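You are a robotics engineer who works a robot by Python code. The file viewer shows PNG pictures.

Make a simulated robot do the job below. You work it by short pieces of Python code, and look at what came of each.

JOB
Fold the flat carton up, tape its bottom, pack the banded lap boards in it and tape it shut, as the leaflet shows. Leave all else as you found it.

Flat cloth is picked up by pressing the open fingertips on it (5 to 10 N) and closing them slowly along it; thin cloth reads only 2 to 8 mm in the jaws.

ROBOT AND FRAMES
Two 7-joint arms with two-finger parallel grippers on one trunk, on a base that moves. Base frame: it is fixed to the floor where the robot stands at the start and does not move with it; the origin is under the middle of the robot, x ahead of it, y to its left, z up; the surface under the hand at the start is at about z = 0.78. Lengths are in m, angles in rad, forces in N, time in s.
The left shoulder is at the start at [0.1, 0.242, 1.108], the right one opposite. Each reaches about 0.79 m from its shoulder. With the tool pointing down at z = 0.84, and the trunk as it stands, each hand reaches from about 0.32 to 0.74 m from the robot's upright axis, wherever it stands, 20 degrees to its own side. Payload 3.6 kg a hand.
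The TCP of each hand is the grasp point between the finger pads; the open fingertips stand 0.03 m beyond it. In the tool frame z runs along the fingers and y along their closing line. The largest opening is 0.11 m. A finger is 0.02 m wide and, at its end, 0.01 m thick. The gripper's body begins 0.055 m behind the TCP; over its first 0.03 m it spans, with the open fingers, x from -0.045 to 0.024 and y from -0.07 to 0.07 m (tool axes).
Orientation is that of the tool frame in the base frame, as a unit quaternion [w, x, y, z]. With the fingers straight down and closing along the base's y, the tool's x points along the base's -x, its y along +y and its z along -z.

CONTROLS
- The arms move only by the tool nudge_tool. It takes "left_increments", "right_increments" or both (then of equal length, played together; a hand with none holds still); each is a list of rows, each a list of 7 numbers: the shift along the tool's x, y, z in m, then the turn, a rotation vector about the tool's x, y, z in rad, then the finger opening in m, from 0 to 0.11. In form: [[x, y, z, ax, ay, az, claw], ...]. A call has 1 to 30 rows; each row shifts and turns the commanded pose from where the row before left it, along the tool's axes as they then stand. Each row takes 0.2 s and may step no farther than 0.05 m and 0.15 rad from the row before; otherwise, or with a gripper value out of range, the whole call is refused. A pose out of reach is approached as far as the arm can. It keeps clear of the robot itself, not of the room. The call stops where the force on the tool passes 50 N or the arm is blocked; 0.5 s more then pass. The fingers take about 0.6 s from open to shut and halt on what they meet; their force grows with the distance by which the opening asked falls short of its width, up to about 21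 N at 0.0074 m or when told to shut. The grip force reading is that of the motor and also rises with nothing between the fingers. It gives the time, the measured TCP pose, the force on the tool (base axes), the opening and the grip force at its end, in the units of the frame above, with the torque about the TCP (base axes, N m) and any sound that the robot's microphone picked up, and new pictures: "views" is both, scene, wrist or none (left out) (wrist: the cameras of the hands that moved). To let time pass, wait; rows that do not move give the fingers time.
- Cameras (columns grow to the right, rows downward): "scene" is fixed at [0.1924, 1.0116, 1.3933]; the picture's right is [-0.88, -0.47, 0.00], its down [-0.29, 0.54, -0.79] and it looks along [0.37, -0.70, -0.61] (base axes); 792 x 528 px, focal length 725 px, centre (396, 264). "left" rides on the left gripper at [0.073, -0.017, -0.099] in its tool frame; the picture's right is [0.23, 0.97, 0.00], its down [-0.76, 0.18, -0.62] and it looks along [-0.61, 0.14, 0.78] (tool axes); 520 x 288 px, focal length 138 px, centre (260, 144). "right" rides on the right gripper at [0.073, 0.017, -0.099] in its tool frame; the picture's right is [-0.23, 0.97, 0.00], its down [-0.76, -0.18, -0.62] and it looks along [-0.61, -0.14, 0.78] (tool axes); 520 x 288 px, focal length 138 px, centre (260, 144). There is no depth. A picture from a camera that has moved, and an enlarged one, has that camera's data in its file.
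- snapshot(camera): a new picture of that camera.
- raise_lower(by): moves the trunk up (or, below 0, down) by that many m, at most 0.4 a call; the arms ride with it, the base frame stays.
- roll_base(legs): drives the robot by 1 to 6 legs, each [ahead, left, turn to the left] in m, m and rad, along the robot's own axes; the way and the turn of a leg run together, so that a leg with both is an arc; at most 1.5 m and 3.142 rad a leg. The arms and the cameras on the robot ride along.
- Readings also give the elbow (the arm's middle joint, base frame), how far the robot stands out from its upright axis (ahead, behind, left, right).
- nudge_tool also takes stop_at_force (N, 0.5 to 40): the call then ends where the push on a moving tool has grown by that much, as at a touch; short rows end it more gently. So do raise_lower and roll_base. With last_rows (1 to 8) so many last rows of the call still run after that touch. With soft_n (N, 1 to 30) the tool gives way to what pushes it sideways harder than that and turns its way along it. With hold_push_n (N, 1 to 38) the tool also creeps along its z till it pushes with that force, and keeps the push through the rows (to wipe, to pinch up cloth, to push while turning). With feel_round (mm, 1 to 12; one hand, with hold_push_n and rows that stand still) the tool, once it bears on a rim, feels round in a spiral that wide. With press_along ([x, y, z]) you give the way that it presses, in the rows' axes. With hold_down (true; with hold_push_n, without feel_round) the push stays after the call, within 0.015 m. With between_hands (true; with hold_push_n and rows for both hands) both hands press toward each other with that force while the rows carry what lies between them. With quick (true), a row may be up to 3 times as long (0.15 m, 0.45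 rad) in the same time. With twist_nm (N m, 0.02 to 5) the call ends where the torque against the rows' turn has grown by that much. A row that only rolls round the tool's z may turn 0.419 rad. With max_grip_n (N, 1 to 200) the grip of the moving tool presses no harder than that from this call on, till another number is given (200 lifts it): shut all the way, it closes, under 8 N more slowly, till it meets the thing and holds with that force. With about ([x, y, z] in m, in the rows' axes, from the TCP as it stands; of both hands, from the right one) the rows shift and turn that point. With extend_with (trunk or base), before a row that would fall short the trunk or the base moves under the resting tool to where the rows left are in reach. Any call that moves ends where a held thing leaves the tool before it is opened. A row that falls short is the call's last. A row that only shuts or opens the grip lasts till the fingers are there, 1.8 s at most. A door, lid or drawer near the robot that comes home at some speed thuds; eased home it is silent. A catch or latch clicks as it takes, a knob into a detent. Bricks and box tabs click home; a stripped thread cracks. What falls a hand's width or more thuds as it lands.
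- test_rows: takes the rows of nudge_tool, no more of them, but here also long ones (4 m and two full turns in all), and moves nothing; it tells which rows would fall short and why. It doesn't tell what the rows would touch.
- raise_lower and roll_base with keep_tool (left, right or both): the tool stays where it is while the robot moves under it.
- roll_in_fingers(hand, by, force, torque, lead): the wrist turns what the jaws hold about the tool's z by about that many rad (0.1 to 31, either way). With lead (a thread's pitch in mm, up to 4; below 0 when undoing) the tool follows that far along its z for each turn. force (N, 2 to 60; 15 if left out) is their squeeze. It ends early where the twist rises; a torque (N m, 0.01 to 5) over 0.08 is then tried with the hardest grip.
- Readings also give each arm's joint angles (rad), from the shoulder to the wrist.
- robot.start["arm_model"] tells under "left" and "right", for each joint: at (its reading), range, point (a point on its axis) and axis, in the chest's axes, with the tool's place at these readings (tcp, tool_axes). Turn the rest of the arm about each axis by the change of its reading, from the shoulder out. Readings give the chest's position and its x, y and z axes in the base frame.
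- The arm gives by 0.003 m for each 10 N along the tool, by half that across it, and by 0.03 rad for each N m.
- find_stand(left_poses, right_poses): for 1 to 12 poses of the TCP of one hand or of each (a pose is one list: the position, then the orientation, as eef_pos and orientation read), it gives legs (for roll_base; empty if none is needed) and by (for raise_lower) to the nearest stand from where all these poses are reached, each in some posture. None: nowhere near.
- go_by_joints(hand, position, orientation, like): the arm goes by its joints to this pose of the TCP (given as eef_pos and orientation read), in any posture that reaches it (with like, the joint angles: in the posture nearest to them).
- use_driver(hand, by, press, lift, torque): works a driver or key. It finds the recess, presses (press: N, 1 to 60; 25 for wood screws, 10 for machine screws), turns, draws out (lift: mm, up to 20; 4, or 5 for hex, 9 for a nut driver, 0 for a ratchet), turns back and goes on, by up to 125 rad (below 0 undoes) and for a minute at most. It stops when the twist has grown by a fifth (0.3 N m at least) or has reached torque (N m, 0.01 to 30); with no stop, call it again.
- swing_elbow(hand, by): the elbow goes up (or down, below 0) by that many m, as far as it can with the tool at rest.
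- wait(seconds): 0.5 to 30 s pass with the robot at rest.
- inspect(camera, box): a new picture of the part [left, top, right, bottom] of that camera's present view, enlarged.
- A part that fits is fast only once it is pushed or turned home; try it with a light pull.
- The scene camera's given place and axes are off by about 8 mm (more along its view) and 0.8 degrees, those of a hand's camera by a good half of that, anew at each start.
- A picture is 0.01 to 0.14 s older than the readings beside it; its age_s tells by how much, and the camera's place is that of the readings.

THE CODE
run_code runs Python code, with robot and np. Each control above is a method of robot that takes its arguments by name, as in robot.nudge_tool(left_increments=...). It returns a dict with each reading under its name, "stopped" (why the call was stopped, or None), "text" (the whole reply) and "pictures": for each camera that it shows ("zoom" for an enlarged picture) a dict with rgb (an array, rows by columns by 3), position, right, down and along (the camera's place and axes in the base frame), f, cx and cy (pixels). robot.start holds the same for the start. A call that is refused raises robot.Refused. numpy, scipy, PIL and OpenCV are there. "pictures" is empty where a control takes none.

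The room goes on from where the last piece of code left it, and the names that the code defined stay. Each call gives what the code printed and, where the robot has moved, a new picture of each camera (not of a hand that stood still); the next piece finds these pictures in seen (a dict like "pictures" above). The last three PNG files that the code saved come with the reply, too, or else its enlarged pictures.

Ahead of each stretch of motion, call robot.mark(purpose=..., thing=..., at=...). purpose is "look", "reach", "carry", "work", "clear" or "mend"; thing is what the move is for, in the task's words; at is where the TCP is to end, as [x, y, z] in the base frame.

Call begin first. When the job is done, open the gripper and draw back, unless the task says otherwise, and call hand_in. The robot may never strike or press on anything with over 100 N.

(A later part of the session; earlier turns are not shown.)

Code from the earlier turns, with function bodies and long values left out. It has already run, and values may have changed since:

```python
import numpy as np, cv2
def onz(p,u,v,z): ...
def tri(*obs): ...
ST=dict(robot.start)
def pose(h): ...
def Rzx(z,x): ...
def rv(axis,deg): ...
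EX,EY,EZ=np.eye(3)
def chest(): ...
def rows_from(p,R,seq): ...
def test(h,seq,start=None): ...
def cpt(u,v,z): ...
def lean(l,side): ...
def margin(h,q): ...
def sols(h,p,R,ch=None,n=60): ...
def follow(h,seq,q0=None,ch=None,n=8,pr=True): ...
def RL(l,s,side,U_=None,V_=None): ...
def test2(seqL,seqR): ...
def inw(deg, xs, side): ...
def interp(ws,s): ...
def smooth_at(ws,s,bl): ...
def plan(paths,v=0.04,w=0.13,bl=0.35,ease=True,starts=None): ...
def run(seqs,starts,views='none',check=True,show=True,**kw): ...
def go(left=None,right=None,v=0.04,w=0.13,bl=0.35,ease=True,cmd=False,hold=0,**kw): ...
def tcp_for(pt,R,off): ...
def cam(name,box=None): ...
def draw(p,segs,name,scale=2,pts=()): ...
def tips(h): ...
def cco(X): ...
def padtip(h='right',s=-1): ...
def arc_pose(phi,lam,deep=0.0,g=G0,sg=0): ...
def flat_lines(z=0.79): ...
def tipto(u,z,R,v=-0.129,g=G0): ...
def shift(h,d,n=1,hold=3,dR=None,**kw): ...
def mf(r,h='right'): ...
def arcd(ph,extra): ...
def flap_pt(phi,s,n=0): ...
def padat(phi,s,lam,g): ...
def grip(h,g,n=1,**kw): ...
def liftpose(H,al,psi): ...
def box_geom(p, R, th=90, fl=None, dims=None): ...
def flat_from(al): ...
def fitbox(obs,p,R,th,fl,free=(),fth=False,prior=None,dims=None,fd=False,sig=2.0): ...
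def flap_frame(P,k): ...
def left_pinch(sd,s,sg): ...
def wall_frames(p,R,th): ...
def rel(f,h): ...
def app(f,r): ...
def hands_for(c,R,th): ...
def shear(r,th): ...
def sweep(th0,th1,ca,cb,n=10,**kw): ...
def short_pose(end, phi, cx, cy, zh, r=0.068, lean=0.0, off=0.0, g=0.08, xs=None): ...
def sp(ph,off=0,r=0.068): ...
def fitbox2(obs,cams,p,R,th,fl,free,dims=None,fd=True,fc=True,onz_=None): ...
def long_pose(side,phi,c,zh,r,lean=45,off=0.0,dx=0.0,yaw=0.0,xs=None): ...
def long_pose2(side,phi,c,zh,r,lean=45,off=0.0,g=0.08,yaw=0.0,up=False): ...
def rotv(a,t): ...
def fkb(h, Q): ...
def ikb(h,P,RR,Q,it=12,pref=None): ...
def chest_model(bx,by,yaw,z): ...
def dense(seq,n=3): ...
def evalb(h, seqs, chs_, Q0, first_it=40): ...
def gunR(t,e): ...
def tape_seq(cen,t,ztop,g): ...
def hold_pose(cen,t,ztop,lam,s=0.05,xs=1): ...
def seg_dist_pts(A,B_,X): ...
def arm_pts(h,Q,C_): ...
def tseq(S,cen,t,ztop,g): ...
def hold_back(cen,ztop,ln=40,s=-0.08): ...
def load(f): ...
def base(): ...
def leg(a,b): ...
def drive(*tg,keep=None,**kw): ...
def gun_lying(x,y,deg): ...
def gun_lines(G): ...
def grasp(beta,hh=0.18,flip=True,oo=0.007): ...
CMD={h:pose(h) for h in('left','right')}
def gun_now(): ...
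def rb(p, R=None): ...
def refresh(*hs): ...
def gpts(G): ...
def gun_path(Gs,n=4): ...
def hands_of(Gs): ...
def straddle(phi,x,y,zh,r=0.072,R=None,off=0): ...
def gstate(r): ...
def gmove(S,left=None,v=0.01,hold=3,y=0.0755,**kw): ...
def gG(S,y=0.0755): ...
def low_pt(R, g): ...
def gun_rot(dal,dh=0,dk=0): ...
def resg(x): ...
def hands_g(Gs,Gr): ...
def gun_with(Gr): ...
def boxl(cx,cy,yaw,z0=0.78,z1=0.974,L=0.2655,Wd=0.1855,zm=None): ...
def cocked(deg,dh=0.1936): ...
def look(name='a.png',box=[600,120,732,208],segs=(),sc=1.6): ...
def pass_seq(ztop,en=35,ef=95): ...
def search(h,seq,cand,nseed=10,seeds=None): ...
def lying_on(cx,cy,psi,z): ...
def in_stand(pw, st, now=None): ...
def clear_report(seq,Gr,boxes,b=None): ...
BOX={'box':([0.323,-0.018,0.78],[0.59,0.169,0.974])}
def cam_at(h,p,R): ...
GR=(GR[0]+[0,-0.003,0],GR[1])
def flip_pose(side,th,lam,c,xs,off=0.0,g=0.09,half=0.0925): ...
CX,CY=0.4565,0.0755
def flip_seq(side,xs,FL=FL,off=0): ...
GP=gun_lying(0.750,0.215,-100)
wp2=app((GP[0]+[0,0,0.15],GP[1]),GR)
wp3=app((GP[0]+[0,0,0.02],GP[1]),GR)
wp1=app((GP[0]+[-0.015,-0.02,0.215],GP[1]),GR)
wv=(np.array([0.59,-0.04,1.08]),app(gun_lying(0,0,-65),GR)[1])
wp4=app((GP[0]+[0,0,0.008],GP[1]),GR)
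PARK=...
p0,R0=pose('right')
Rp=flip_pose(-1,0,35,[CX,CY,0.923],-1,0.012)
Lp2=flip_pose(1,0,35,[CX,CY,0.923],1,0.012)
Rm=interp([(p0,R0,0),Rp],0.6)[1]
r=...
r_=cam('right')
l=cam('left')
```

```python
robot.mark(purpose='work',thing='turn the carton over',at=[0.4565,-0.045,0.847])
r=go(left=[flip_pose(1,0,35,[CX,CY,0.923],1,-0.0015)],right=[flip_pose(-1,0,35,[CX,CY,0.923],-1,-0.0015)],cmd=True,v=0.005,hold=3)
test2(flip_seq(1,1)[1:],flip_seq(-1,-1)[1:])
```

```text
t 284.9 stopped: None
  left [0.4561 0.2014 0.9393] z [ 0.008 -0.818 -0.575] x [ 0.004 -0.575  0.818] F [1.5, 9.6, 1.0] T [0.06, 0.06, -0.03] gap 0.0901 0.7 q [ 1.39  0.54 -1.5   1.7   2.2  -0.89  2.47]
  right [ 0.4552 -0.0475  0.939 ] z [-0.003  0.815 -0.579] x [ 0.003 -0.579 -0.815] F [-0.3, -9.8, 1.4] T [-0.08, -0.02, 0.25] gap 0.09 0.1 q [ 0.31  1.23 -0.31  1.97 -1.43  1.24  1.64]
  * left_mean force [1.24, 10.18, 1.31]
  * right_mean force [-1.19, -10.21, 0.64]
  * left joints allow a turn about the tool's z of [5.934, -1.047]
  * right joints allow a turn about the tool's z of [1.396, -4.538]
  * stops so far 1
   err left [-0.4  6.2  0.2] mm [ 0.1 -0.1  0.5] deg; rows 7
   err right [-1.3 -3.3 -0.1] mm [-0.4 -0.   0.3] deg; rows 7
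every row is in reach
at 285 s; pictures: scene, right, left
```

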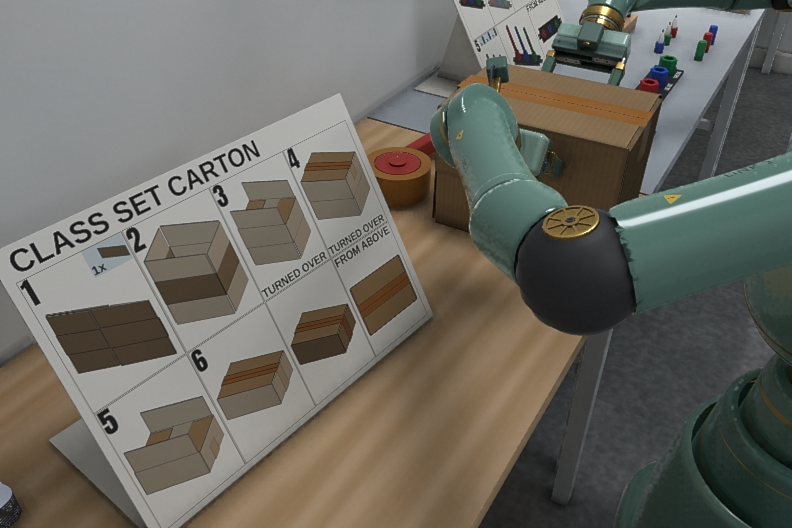

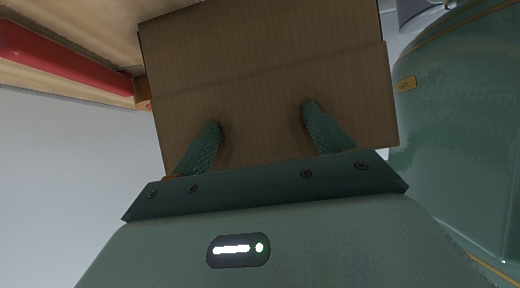

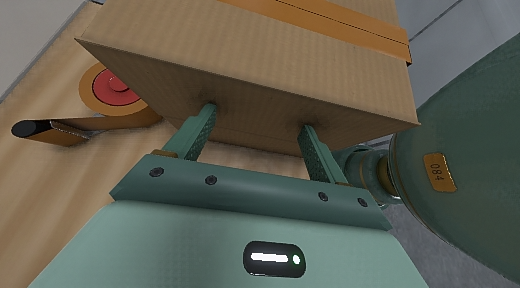

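```python
from scipy.interpolate import PchipInterpolator
FLp=np.array([(0,35,0.923),(3,35,0.95),(25,32,0.993),(50,26,1.005),(90,12,0.998),(130,-12,0.962),(160,-28,0.91),(178,-35,0.862),(180,-35,0.839)])
d=np.r_[0,np.cumsum(np.maximum(np.hypot(np.radians(np.diff(FLp[:,0])),np.radians(np.diff(FLp[:,1])))/0.115,np.abs(np.diff(FLp[:,2]))/0.014))]
fl=PchipInterpolator(d,FLp); print(d)
def flip_run(a,b):
    n=int(np.ceil(b-a))+1; wt=np.ones(n); wt[0]=0.5; wt[-1]=0.5; ss=a+(b-a)*np.cumsum(wt)/wt.sum()
    sq={h:[flip_pose(sd,th,lam,[CX,CY,z],xs,-0.0015) for th,lam,z in fl(ss)] for h,sd,xs in(('left',1,1),('right',-1,-1))}
    return run(sq,{h:CMD[h] for h in sq})
r=flip_run(0,d[4])
```

```text
[ 0.      1.9286  5.2984  9.2003 15.6321 22.7117 27.8718 31.3004 32.9432]
t 288.8 stopped: None
  left [0.4511 0.2014 0.9996] z [ 0.211 -0.977  0.003] x [-0.977 -0.211 -0.003] F [-0.1, 10.0, -0.2] T [-0.08, 0.0, -0.07] gap 0.09 0.1 q [ 0.79  0.53 -0.89  1.83  2.26 -0.74  0.58]
  right [ 0.4501 -0.0487  0.997 ] z [ 0.21   0.978 -0.003] x [ 0.978 -0.21  -0.001] F [-0.2, -10.4, -1.6] T [-0.14, 0.03, 0.08] gap 0.09 0.1 q [-0.08  0.78  0.25  2.   -1.21  1.24 -0.08]
  * left joints allow a turn about the tool's z of [4.014, -2.967]
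  * right joints allow a turn about the tool's z of [3.84, -2.967]
  * stops so far 1
   err left [0.4 4.2 1.6] mm [-0.1 -0.2  0.2] deg; rows 17
   err right [-0.6 -2.5 -1. ] mm [-0.2  0.1 -0.1] deg; rows 17
at 289 s; pictures: scene, right, left
```

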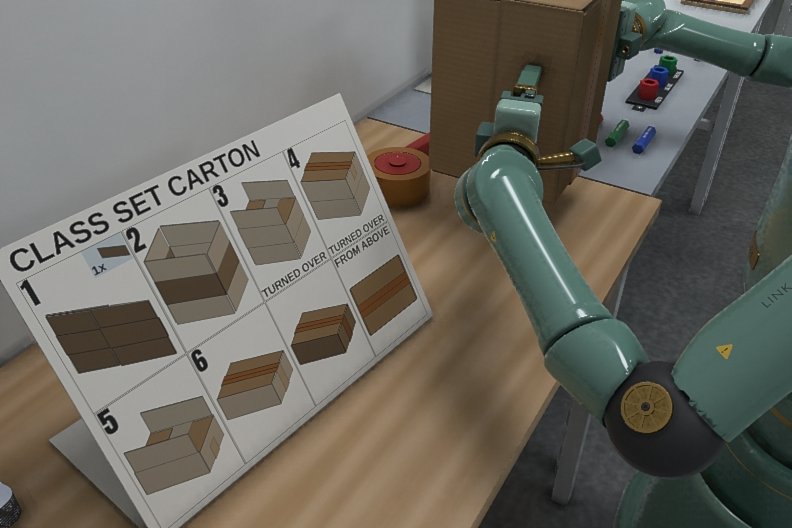

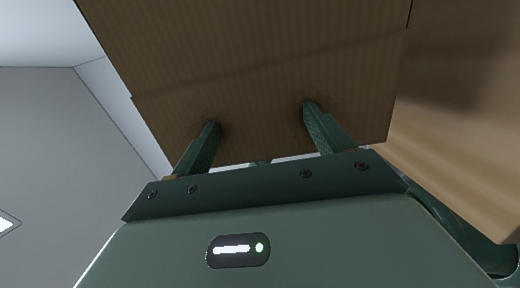

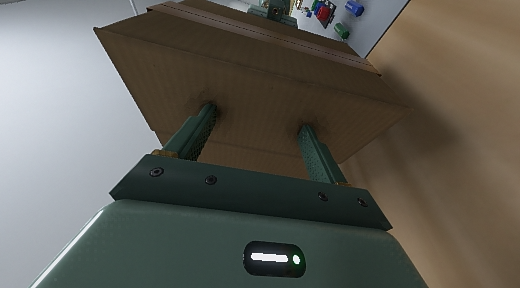

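```python
print(ST['left_elbow'],ST['right_elbow'])
r=flip_run(d[4],d[-1]); print(ST['left_elbow'],ST['right_elbow'])
q=look('a.png',[330,30,720,290],boxl(CX,CY+0.001,0,z0=0.788,z1=0.982,zm=0.892),1.4)
```

```text
[0.1905, 0.5682, 0.9518] [0.132, -0.3017, 0.9479]
t 292.9 stopped: None
  left [0.4567 0.1995 0.8543] z [ 0.003 -0.815 -0.58 ] x [ 0.     0.58  -0.815] F [-0.6, 10.8, -1.0] T [0.1, -0.03, -0.21] gap 0.0904 0.1 q [ 0.78  0.31 -0.84  1.55  1.85 -1.42 -0.62]
  right [ 0.4578 -0.0471  0.8569] z [ 0.     0.816 -0.578] x [0.    0.578 0.816] F [2.2, -11.4, -0.3] T [-0.12, -0.06, -0.11] gap 0.0899 0.4 q [ 0.17  0.93 -0.18  1.82 -1.74  1.42 -1.67]
  * left joints allow a turn about the tool's z of [2.443, -4.363]
  * right joints allow a turn about the tool's z of [5.236, -1.222]
  * stops so far 1
   err left [ 0.2  4.3 -0.8] mm [ 0.5 -0.1  0.1] deg; rows 19
   err right [ 1.3 -2.9  1.8] mm [-0.3 -0.   0. ] deg; rows 19
[0.2106, 0.509, 0.9333] [0.1892, -0.3154, 0.9757]
at 293 s; pictures: scene, right, left, a.png
```

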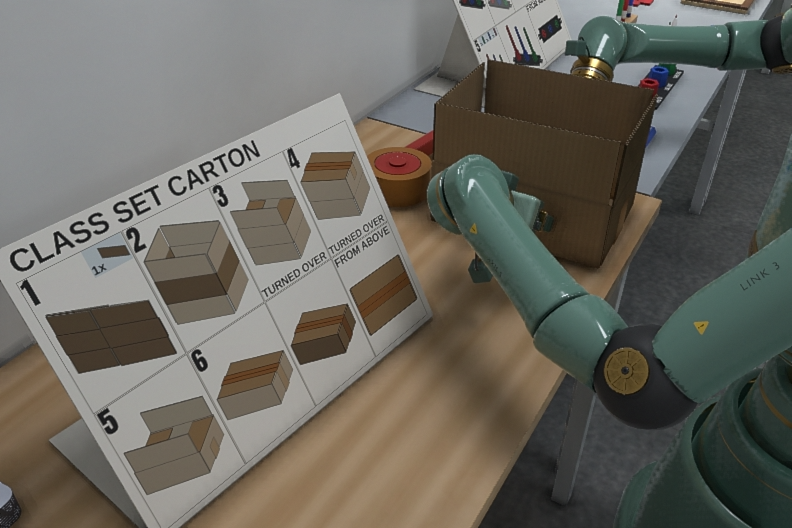

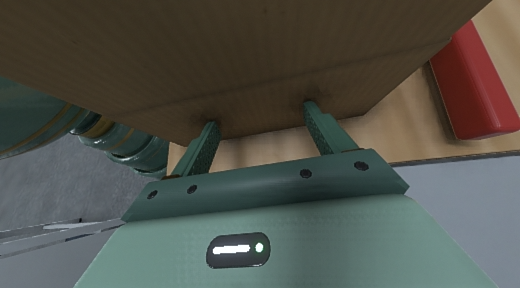

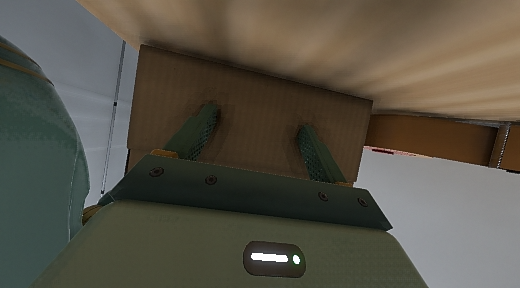

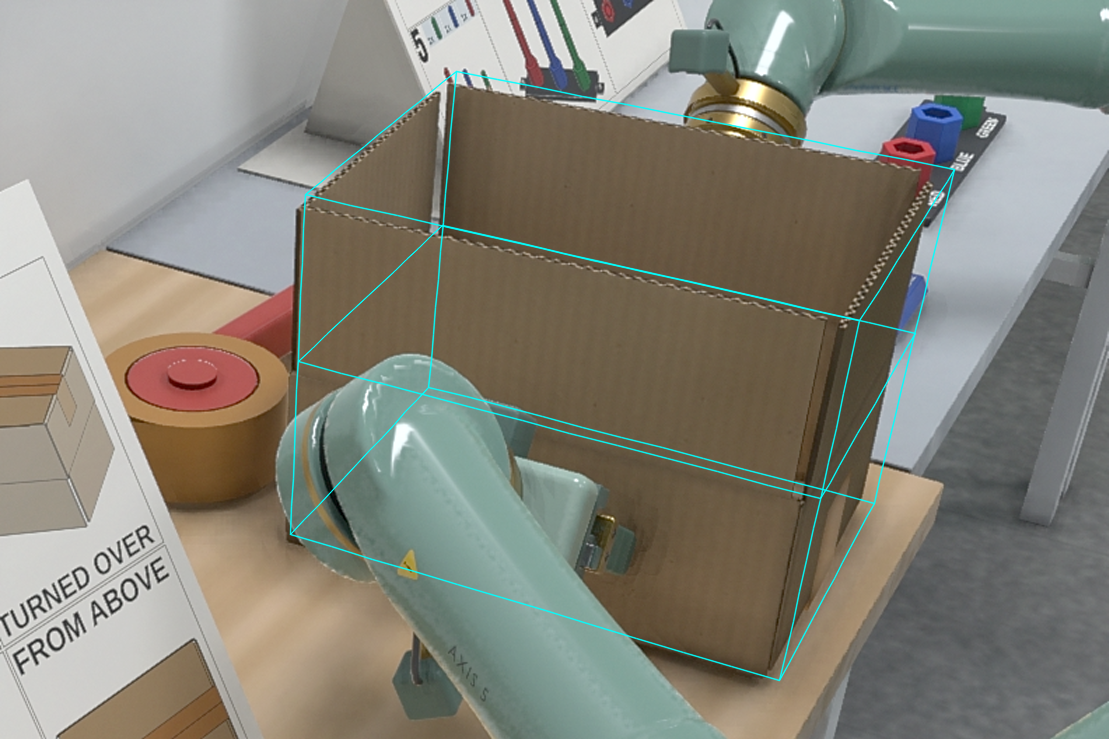

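```python
r=go(left=[flip_pose(1,180,-35,[CX,CY,0.8335],1,-0.0015)],right=[flip_pose(-1,180,-35,[CX,CY,0.8335],-1,-0.0015)],cmd=True,v=0.003,hold=2)
RLd=Rzx([0,0,-1],[0,1,0])
cand=[(x,y,a,z) for x in (0.0,0.03) for y in (0.55,0.6,0.65,0.7) for a in (-20,-10,0,10,20) for z in (1.05,1.11,1.17)]
seq=dense([(np.array([0.55,0.90,1.02]),RLd),(np.array([0.745,0.917,0.90]),RLd),(np.array([0.745,0.917,0.835]),RLd),(np.array([0.745,0.917,0.88]),RLd),(np.array([0.55,0.92,1.0]),RLd)],2)
b_,q_,bb=search('left',seq,cand,seeds=[np.array([1.4,0.5,-1.3,1.6,2.2,-1.6,0.0]),np.array([0.9,0.3,-0.8,1.4,2.0,-1.8,-0.3])])
chs=[chest_model(*c) for c in cand]
for i in np.argsort(-b_)[:16]:
    ey=max(arm_pts('left',q_[i],[chs[i]]*len(seq))[:,3,1]); print(cand[i],b_[i].round(2),'elbow y',round(ey,3),q_[i,4].round(1))
```

```text
t 293.8 stopped: None
  left [0.4547 0.198  0.8527] z [ 0.002 -0.818 -0.575] x [ 0.003  0.575 -0.818] F [-1.9, 10.5, 5.1] T [-0.06, 0.05, -0.17] gap 0.0903 0.8 q [ 0.78  0.31 -0.84  1.54  1.86 -1.42 -0.64]
  right [ 0.4558 -0.0475  0.8535] z [ 0.003  0.819 -0.574] x [-0.003  0.574  0.819] F [-0.3, -11.6, 7.0] T [0.12, -0.02, -0.05] gap 0.0898 0.1 q [ 0.17  0.92 -0.18  1.8  -1.74  1.42 -1.69]
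  * left_mean force [-1.9, 11.4, 5.29]
  * right_mean force [-0.85, -11.87, 6.44]
  * left joints allow a turn about the tool's z of [2.443, -4.363]
  * right joints allow a turn about the tool's z of [5.236, -1.222]
  * stops so far 1
   err left [-1.8  2.8  3.1] mm [ 0.1 -0.2  0. ] deg; rows 4
   err right [-0.7 -3.3  3.9] mm [-0.  -0.3 -0. ] deg; rows 4
(0.03, 0.6, -20, 1.17) 0.52 elbow y 1.086 [ 1.4  0.8 -1.4  0.7  2.  -1.6 -0.9]
(0.03, 0.65, -20, 1.17) 0.49 elbow y 1.121 [ 1.4  0.8 -1.3  0.8  1.9 -1.6 -0.8]
(0.03, 0.7, -20, 1.17) 0.47 elbow y 1.15 [ 1.4  0.7 -1.3  0.8  1.9 -1.6 -0.7]
(0.03, 0.55, -20, 1.17) 0.39 elbow y 1.046 [ 1.4  0.8 -1.4  0.4  2.  -1.6 -1.2]
(0.03, 0.55, -20, 1.11) 0.32 elbow y 1.037 [ 1.1  0.9 -0.3  0.9  1.6 -2.2 -0.8]
(0.03, 0.7, -10, 1.11) 0.31 elbow y 1.149 [ 1.6  0.5 -1.3  0.8  1.9 -1.8 -0.6]
(0.03, 0.65, -10, 1.11) 0.3 elbow y 1.124 [ 1.6  0.6 -1.3  0.7  1.9 -1.8 -0.7]
(0.03, 0.6, -10, 1.11) 0.29 elbow y 1.091 [ 1.6  0.6 -1.3  0.7  1.9 -1.8 -0.8]
(0.03, 0.55, -10, 1.11) 0.29 elbow y 1.054 [ 1.6  0.6 -1.3  0.5  1.9 -1.8 -1. ]
(0.0, 0.7, -20, 1.11) 0.28 elbow y 1.138 [ 1.5  0.8 -1.3  0.8  2.  -1.8 -0.6]
(0.0, 0.55, -20, 1.11) 0.27 elbow y 1.033 [ 1.6  0.8 -1.3  0.4  1.9 -1.8 -1.1]
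(0.0, 0.65, -20, 1.11) 0.26 elbow y 1.108 [ 1.5  0.8 -1.3  0.8  2.  -1.8 -0.7]
(0.0, 0.6, -20, 1.11) 0.26 elbow y 1.073 [ 1.5  0.9 -1.3  0.7  2.  -1.8 -0.9]
(0.03, 0.7, -20, 1.11) 0.25 elbow y 1.149 [ 1.5  0.9 -1.4  1.1  2.  -1.8 -0.5]
(0.03, 0.65, -20, 1.11) 0.22 elbow y 1.119 [ 1.5  1.  -1.4  1.1  2.  -1.8 -0.6]
(0.03, 0.6, -20, 1.11) 0.22 elbow y 1.084 [ 1.1  0.9 -0.5  1.   1.7 -2.1 -0.6]
at 294 s; pictures: scene, right
```

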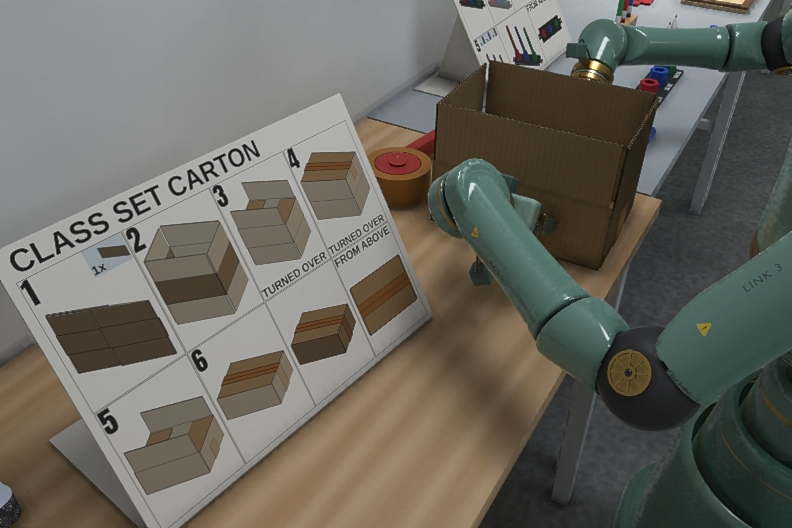

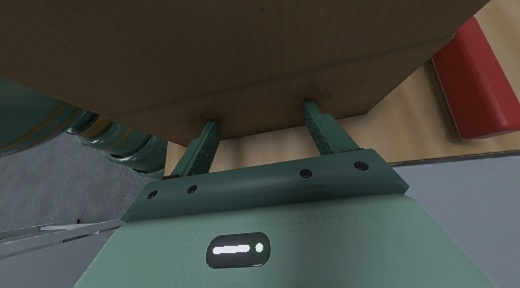

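```python
STB=(0.03,0.60,-20)
wL=in_stand((np.array([0.46,0.85,1.06]),RLd),STB); wR=rb([0.37,-0.27,1.10],Rzx([0,0.2,-1],[1,0,0]))
print(wL[0],wR[0])
a=flip_pose(1,180,-35,[CX,CY,0.839],1,0.018); b=flip_pose(-1,180,-35,[CX,CY,0.839],-1,0.018)
sL=[a,(np.array([0.41,0.30,0.93]),interp([a,(*wL,0)],0.35)[1],0.08),(*wL,0.07)]
sR=[b,(np.array([0.44,-0.10,0.96]),interp([b,(*wR,0)],0.35)[1],0.08),(*wR,0.08)]
follow('left',sL); follow('right',sR); test2(sL,sR)
```

```text
[0.247  0.5824 1.06  ] [ 0.4125 -0.0503  1.1   ]
   [ 0.78  0.34 -0.82  1.54  1.89 -1.44 -0.64] err 0.000 elbow [0.208 0.516 0.936]
   [ 0.98  0.67 -0.92  1.99  1.91 -1.63  0.02] err 0.000 elbow [0.202 0.608 1.005]
   [ 1.34  1.61 -0.87  2.33  2.6  -2.24  0.33] err 0.000 elbow [-0.003  0.711  1.182]
   [ 0.14  0.95 -0.15  1.79 -1.7   1.44 -1.73] err 0.000 elbow [ 0.186 -0.319  0.984]
   [-0.07  1.21  0.25  2.14 -1.81  1.48 -0.88] err 0.000 elbow [ 0.171 -0.365  1.06 ]
   [ 1.37  1.08 -0.69  2.2  -2.27  2.52  0.14] err 0.000 elbow [ 0.32  -0.311  1.132]
every row is in reach
at 294 s; pictures: scene
```

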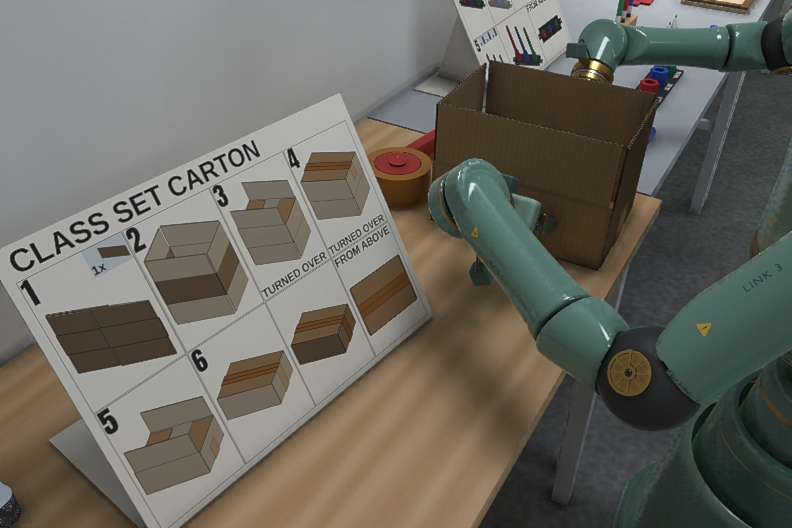

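```python
wL=in_stand((np.array([0.50,0.74,1.06]),RLd),STB)
sL=[a,(np.array([0.42,0.29,0.93]),interp([a,(*wL,0)],0.35)[1],0.08),(*wL,0.07)]
sR=[b,(np.array([0.44,-0.105,0.96]),interp([b,(*wR,0)],0.35)[1],0.08),(wR[0]+[0,-0.02,0],wR[1],0.08)]
robot.mark(purpose='clear',thing='carton',at=[float(x) for x in wL[0]])
r=go(left=sL,right=sR,cmd=True,v=0.04,w=0.13)
print(ST['stands out'],ST['left_elbow'])
Rz=rv(EZ,STB[2]-np.degrees(base()[2])); print('elbow at stand',np.array([*STB[:2],0])+Rz@(np.array(ST['left_elbow'])-[*base()[:2],0]))
s=cam('scene',[380,30,720,290]); draw(s,boxl(0.459,0.0765,0,z0=0.78,z1=0.974,zm=0.884),'a.png',1.4)
```

```text
t 297.1 stopped: None
  left [0.3367 0.5071 1.0605] z [ 0.002 -0.004 -1.   ] x [-0.502  0.865 -0.004] F [0.1, -0.1, -0.4] T [0.01, -0.01, -0.01] gap 0.0711 0.2 q [ 1.69  1.16 -1.23  2.18  2.58 -2.31  0.66]
  right [ 0.4119 -0.0687  1.0987] z [-0.037  0.191 -0.981] x [ 0.985  0.175 -0.003] F [-0.2, -0.7, 0.5] T [0.04, 0.01, 0.01] gap 0.0803 0.1 q [ 1.33  1.14 -0.65  2.2  -2.26  2.52  0.09]
  * left joints allow a turn about the tool's z of [4.014, -2.618]
  * right joints allow a turn about the tool's z of [3.142, -3.142]
  * stops so far 1
   err left [-0.2 -0.3  0.5] mm [-0.2 -0.1  0. ] deg; rows 14
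   err right [-0.6  1.6 -1.3] mm [-0.1  0.1 -0.1] deg; rows 14
[0.47, 0.322, 0.587, 0.595] [0.132, 0.6984, 1.1739]
elbow at stand [0.4187 1.0081 1.1739]
at 297 s; pictures: scene, right, left, a.png
```

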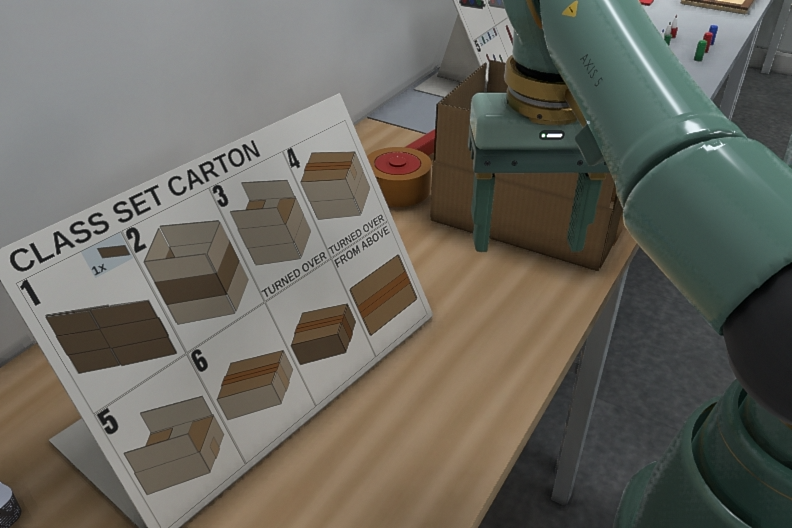

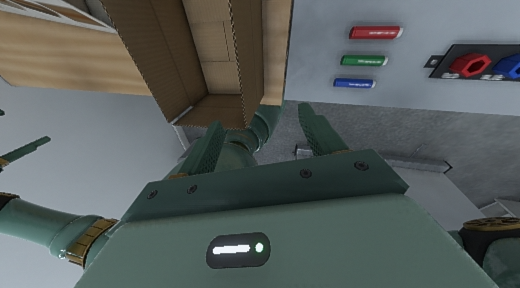

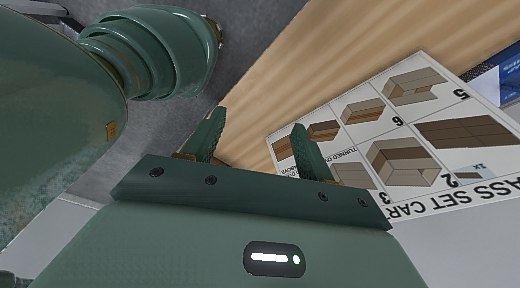

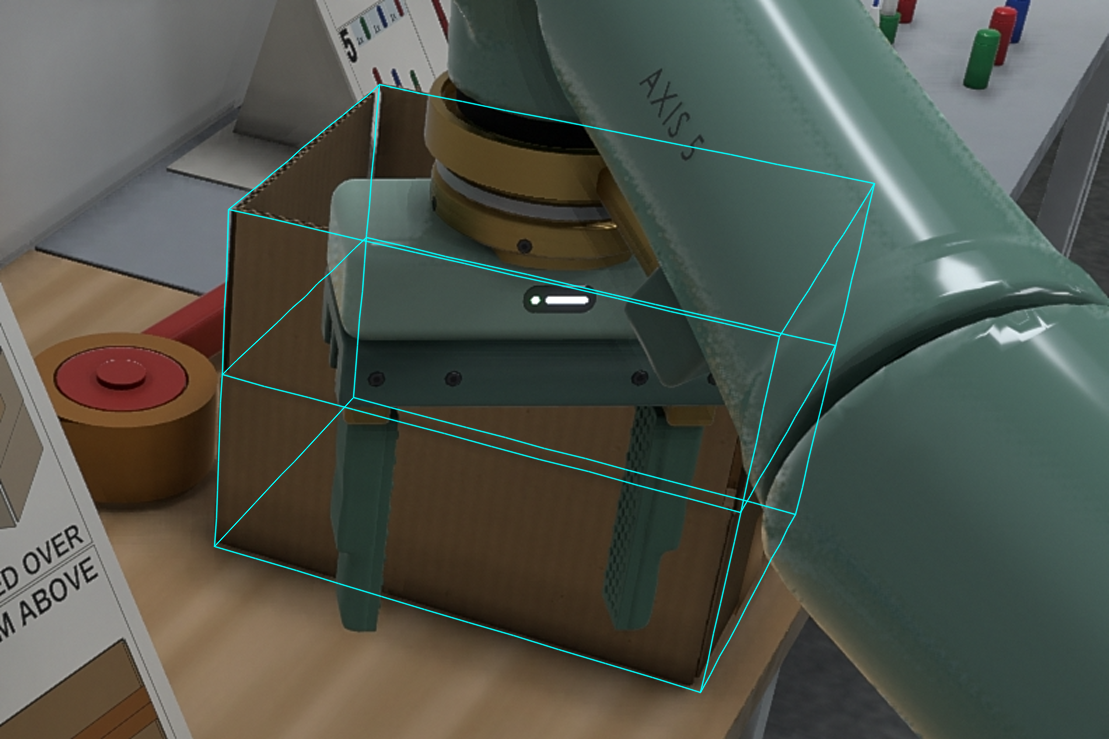

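```python
robot.mark(purpose='reach',thing='banded lap boards',at=[0.745,0.917,0.84])
r=drive(STB)
l=cam('left'); draw(l,[],'l.png',2.4)
```

```text
t 300.2 stopped: None
  left [0.5045 0.7328 1.0611] z [ 0.  0. -1.] x [0.008 1.    0.   ] F [0.3, 0.3, 0.8] T [0.02, 0.0, 0.01] gap 0.0711 0.0 q [ 1.69  1.16 -1.23  2.18  2.58 -2.31  0.66]
  right [0.2763 0.1987 1.1001] z [ 0.067  0.182 -0.981] x [ 0.937 -0.35  -0.001] F [0.1, -1.0, 0.0] T [0.02, -0.02, 0.01] gap 0.0803 0.2 q [ 1.33  1.15 -0.65  2.2  -2.26  2.52  0.08]
  * stops so far 1
base [0.0316 0.5952] -20.7
at 300 s; pictures: scene, right, left, l.png
```

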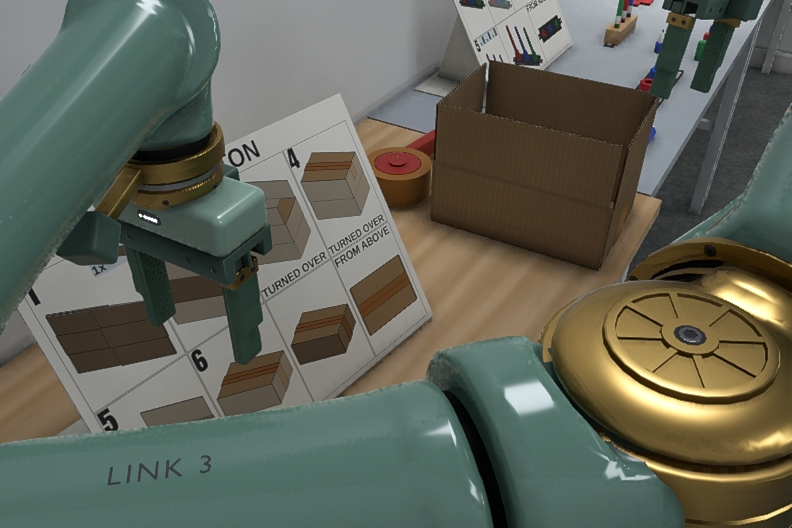

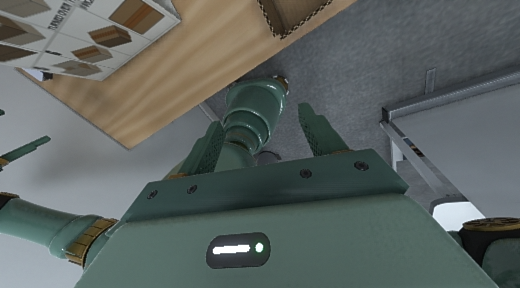

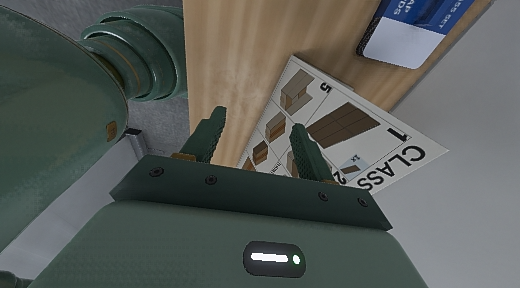

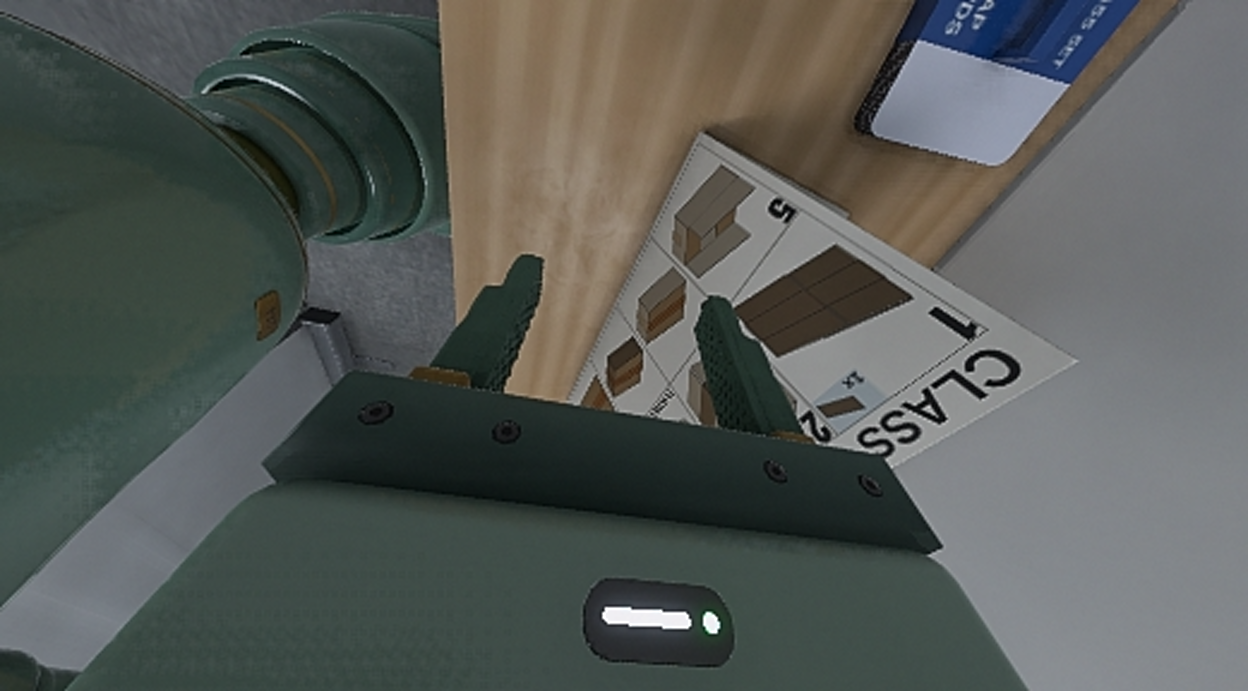

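```python
SB=cam('scene',[400,40,700,285]); draw(SB,boxl(0.459,0.0765,0,z0=0.78,z1=0.974,zm=0.884),'a.png',1.6)
r=go(left=[(np.array([0.535,0.86,1.03]),RLd,0.07),(np.array([0.61,0.915,0.96]),RLd,0.06)],cmd=True,v=0.04,hold=1)
LB1=cam('left',[250,20,490,180]); draw(LB1,[],'l.png',2.2); print(ST['left_elbow'])
```

```text
t 302.6 stopped: None
  left [0.6094 0.9139 0.9585] z [ 0.  0. -1.] x [0. 1. 0.] F [0.0, 0.1, -0.1] T [0.01, -0.01, -0.02] gap 0.0601 0.0 q [ 1.32  1.44 -1.18  1.72  2.13 -1.9  -0.34]
  right [0.2766 0.199  1.0993] z [ 0.067  0.182 -0.981] x [ 0.937 -0.348 -0.001] F [0.4, 0.0, 0.8] T [0.0, 0.0, -0.03] gap 0.0803 0.2 q [ 1.33  1.15 -0.65  2.2  -2.26  2.52  0.08]
  * left joints allow a turn about the tool's z of [2.618, -3.316]
  * stops so far 1
   err left [-0.6 -1.1 -1.5] mm [0. 0. 0.] deg; rows 9
[0.3587, 1.0586, 1.1535]
at 303 s; pictures: scene, left, a.png, l.png
```

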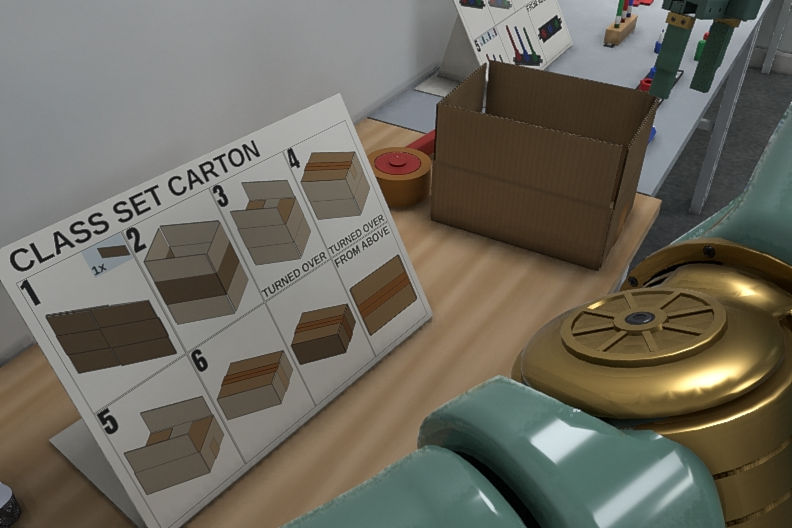

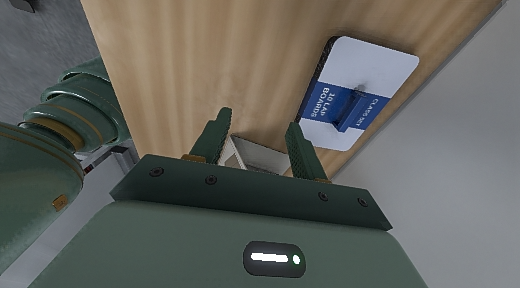

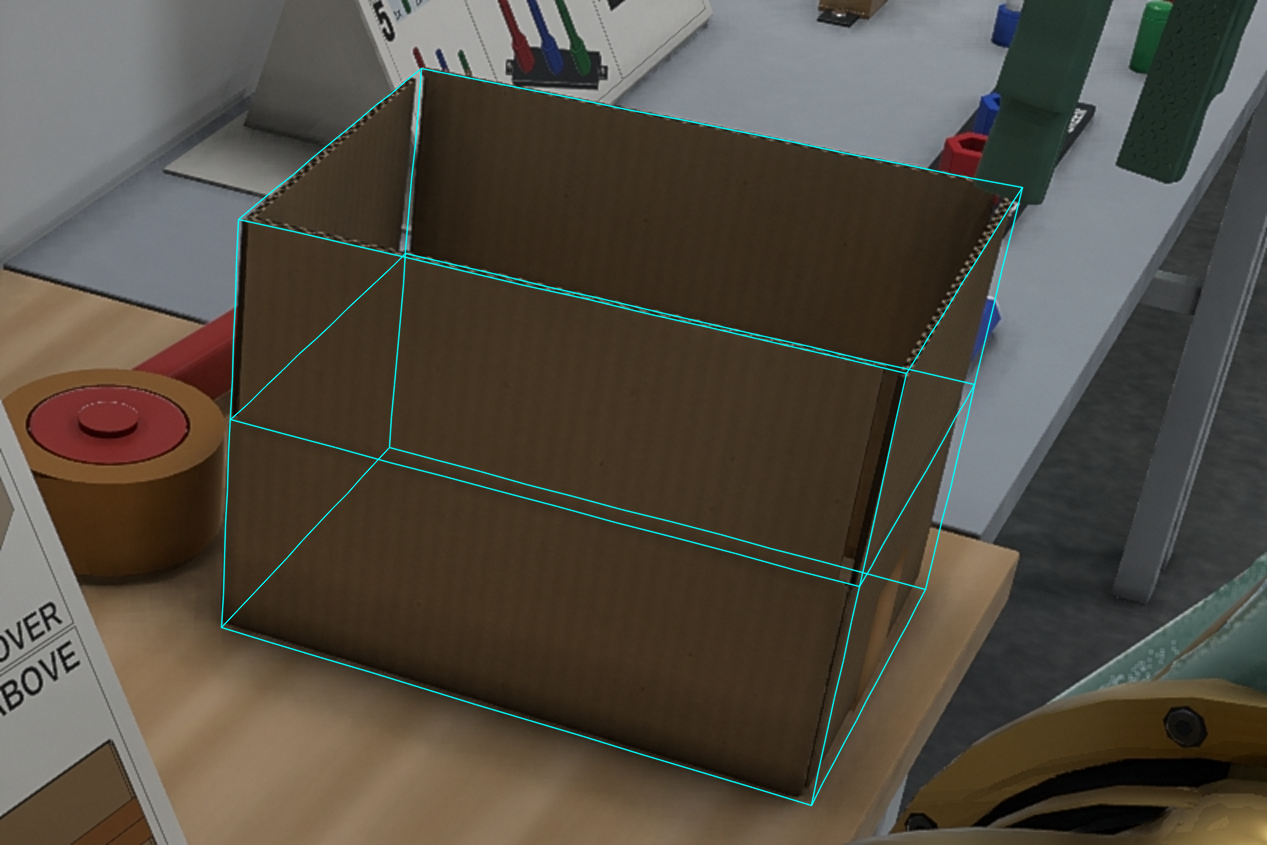

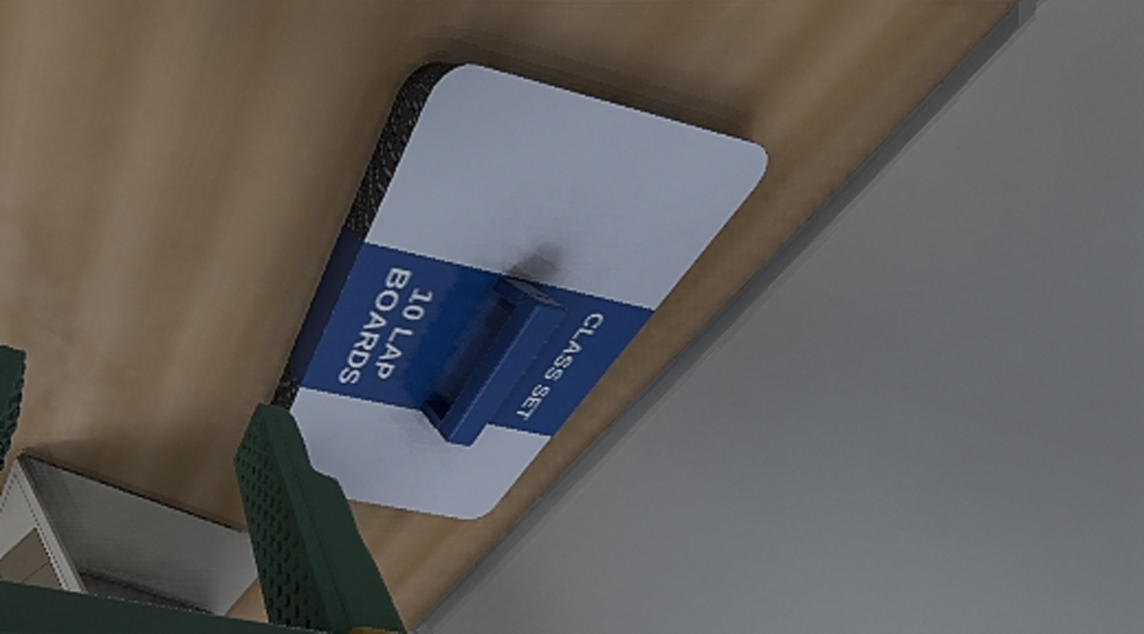

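```python
q1=draw(LB1,[],'l0.png',2.2)
for z in(0.81,0.82,0.83):
    print(z,[onz(q1,u,v,z).round(3).tolist() for u,v in((365,242),(655,310),(550,435),(300,388))])
for z in(0.845,0.86): print(z,[onz(q1,u,v,z).round(3).tolist() for u,v in((530,298),(565,307),(470,445),(445,440))])
```

```text
0.81 [[0.7, 0.942, 0.81], [0.843, 0.944, 0.81], [0.843, 0.875, 0.81], [0.702, 0.871, 0.81]]
0.82 [[0.696, 0.943, 0.82], [0.833, 0.946, 0.82], [0.833, 0.879, 0.82], [0.697, 0.876, 0.82]]
0.83 [[0.692, 0.945, 0.83], [0.823, 0.947, 0.83], [0.823, 0.883, 0.83], [0.693, 0.88, 0.83]]
0.845 [[0.757, 0.943, 0.845], [0.773, 0.943, 0.845], [0.775, 0.877, 0.845], [0.762, 0.877, 0.845]]
0.86 [[0.745, 0.946, 0.86], [0.76, 0.946, 0.86], [0.762, 0.884, 0.86], [0.75, 0.884, 0.86]]
at 303 s; pictures: l0.png
```

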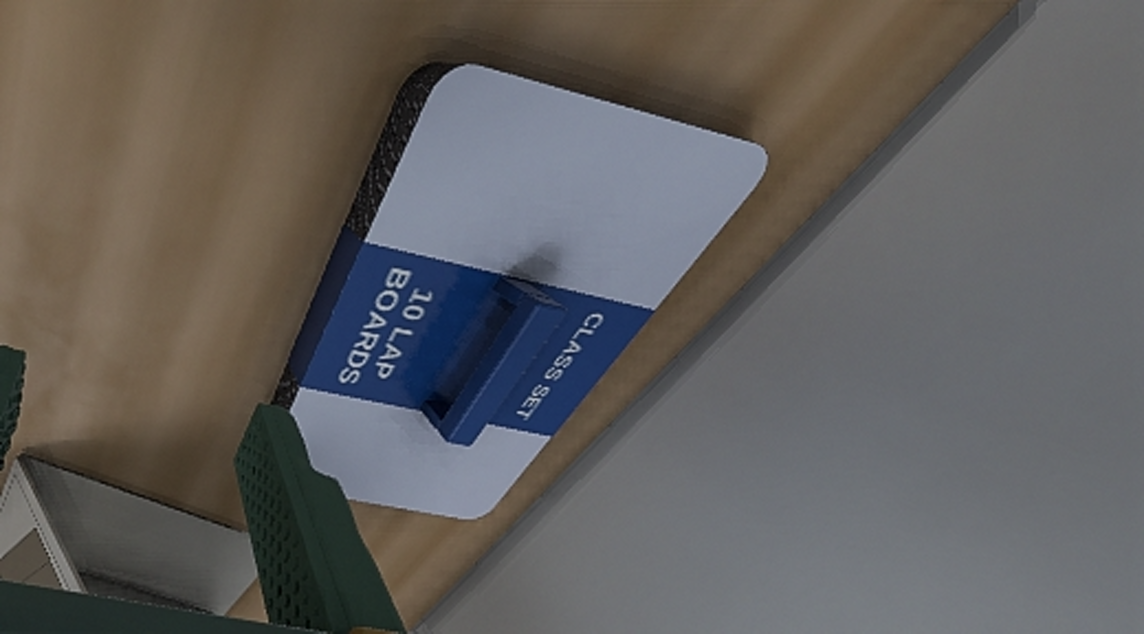

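```python
r=go(left=[(np.array([0.70,0.912,0.935]),RLd,0.055),(np.array([0.762,0.911,0.905]),RLd,0.055)],cmd=True,v=0.035,hold=1)
LB2=cam('left',[130,0,400,170]); q2=draw(LB2,[],'l.png',2.2); print(ST['left_elbow'])
```

```text
t 304.3 stopped: None
  left [0.7597 0.911  0.903 ] z [-0.003  0.    -1.   ] x [0. 1. 0.] F [-0.4, -0.7, 0.3] T [0.01, 0.01, -0.01] gap 0.0555 0.1 q [ 1.42  0.84 -1.12  0.65  1.87 -1.87 -0.85]
  right [0.2765 0.199  1.0994] z [ 0.067  0.182 -0.981] x [ 0.937 -0.348 -0.001] F [0.0, 0.2, -0.5] T [-0.03, -0.02, 0.0] gap 0.0803 0.0 q [ 1.33  1.15 -0.65  2.2  -2.26  2.52  0.08]
  * left joints allow a turn about the tool's z of [2.094, -3.84]
  * stops so far 1
   err left [-2.3  0.  -2. ] mm [0.  0.2 0. ] deg; rows 7
[0.4713, 0.9192, 1.1143]
at 304 s; pictures: scene, left, l.png
```

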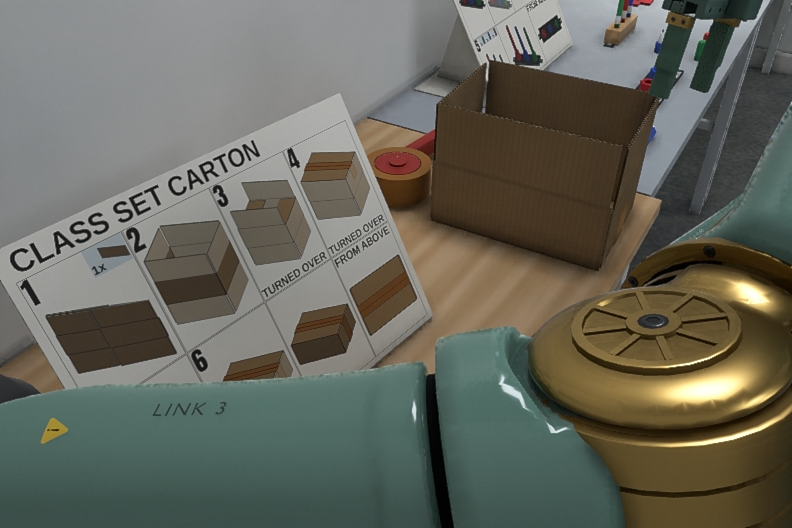

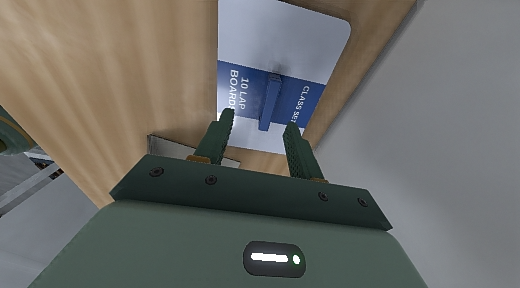

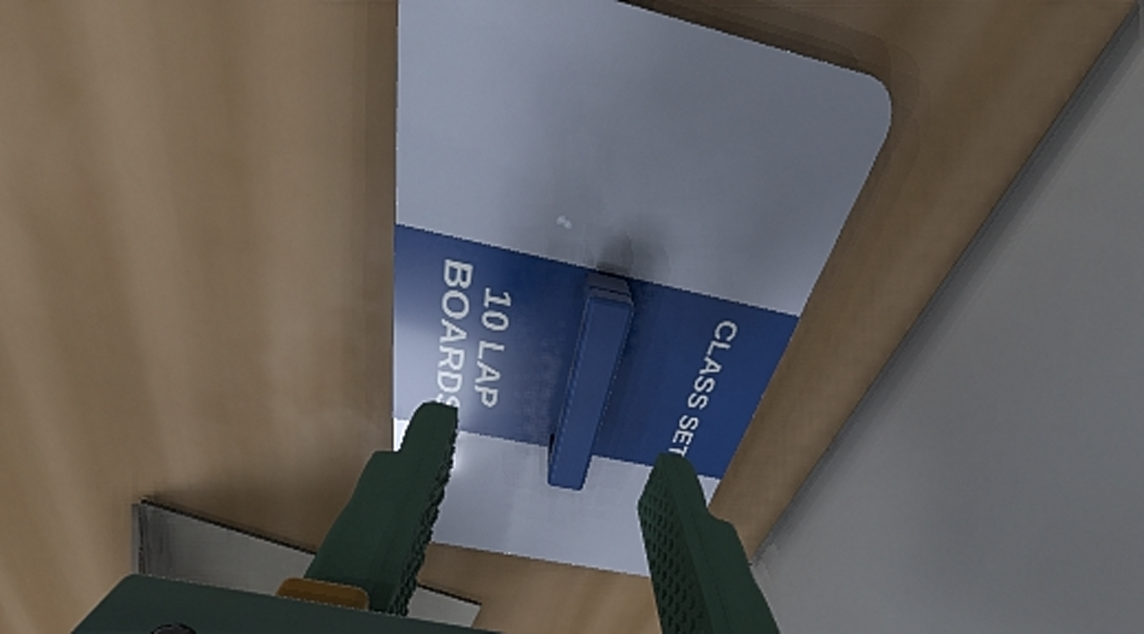

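```python
for nm,a_,b_ in(('band NL',(365,242),(395,224)),('band FL',(655,310),(800,317)),('band FR',(550,435),(722,478)),('band NR',(300,388),(393,418)),('bar far-right end',(470,445),(582,490)),('bar near-right end',(450,441),(548,485)),('bar far-left',(565,308),(634,305)),('bar near-left',(532,298),(586,294))):
    print(nm,tri((q1,*a_),(q2,*b_)))
for u,v in((430,67),(755,143),(480,520)): print(onz(q1,u,v,0.817))
print(onz(q2,620,0,0.817),onz(q2,860,70,0.817),onz(q2,440,543,0.817),onz(q2,640,576,0.817))
```

```text
band NL (array([0.6994, 0.944 , 0.8119]), [0.002045243543708061, 0.00204524354370798])
band FL (array([0.8407, 0.9467, 0.8121]), [0.0020503489297646242, 0.0020503489297646117])
band FR (array([0.8454, 0.8752, 0.8068]), [0.0018502436426260085, 0.0018502436426257114])
band NR (array([0.7006, 0.8739, 0.8109]), [0.002352959916048546, 0.0023529599160486614])
bar far-right end (array([0.7784, 0.8764, 0.8401]), [0.0017392118046693668, 0.001739211804669062])
bar near-right end (array([0.7647, 0.8782, 0.844 ]), [0.0017248188795748543, 0.0017248188795748356])
bar far-left (array([0.7763, 0.9439, 0.8403]), [0.0020780860944068723, 0.0020780860944069066])
bar near-left (array([0.7616, 0.9439, 0.8395]), [0.0016899844210333235, 0.001689984421033363])
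[0.692  0.9999 0.817 ]
[0.8217 1.0066 0.817 ]
[0.8371 0.8168 0.817 ]
[0.7544 1.0092 0.817 ] [0.8211 1.0108 0.817 ] [0.7253 0.8199 0.817 ] [0.8238 0.8205 0.817 ]
at 304 s; pictures: none, as the robot has not moved
```

```python
Rg_=rv(EZ,0.8)@RLd
r=go(left=[(np.array([0.770,0.910,0.872]),Rg_,0.045),(np.array([0.7705,0.910,0.8475]),Rg_,0.04)],cmd=True,v=0.02,hold=1)
if r and not r['stopped']:
    l=cam('left',[170,40,350,160]); draw(l,[],'l.png',2)
    r=grip('left',0.0,n=2)
```

```text
t 306.3 stopped: None
  left [0.7659 0.9107 0.8481] z [ 0.001 -0.001 -1.   ] x [-0.014  1.    -0.001] F [0.8, 0.0, -0.3] T [-0.01, -0.03, 0.04] gap 0.0399 0.1 q [ 1.42  0.63 -1.08  0.21  1.73 -1.66 -1.15]
  right [0.2767 0.1989 1.0993] z [ 0.067  0.182 -0.981] x [ 0.937 -0.348 -0.001] F [-0.2, -0.7, -0.1] T [0.0, -0.02, -0.01] gap 0.0803 0.1 q [ 1.33  1.15 -0.65  2.2  -2.26  2.52  0.09]
  * left joints allow a turn about the tool's z of [0.0, 0.0]
  * stops so far 1
   err left [-4.6  0.7  0.6] mm [-0.1 -0.1  0. ] deg; rows 6
t 307.2 stopped: None
  left [0.7677 0.9106 0.848 ] z [ 0.001 -0.001 -1.   ] x [-0.014  1.    -0.001] F [0.3, -0.3, -0.2] T [-0.02, 0.0, 0.05] gap 0.014 21.2 q [ 1.42  0.63 -1.08  0.2   1.72 -1.66 -1.15]
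  right [0.2767 0.1988 1.0993] z [ 0.067  0.182 -0.981] x [ 0.937 -0.348 -0.001] F [0.5, -0.1, -0.1] T [0.03, -0.03, -0.05] gap 0.0803 0.0 q [ 1.33  1.15 -0.65  2.2  -2.26  2.52  0.09]
  * left_mean force [0.43, -0.41, -0.21]
  * right_mean force [-0.13, -0.05, 0.29]
  * left joints allow a turn about the tool's z of [0.0, 0.0]
  * stops so far 1
at 307 s; pictures: scene, left, l.png
```

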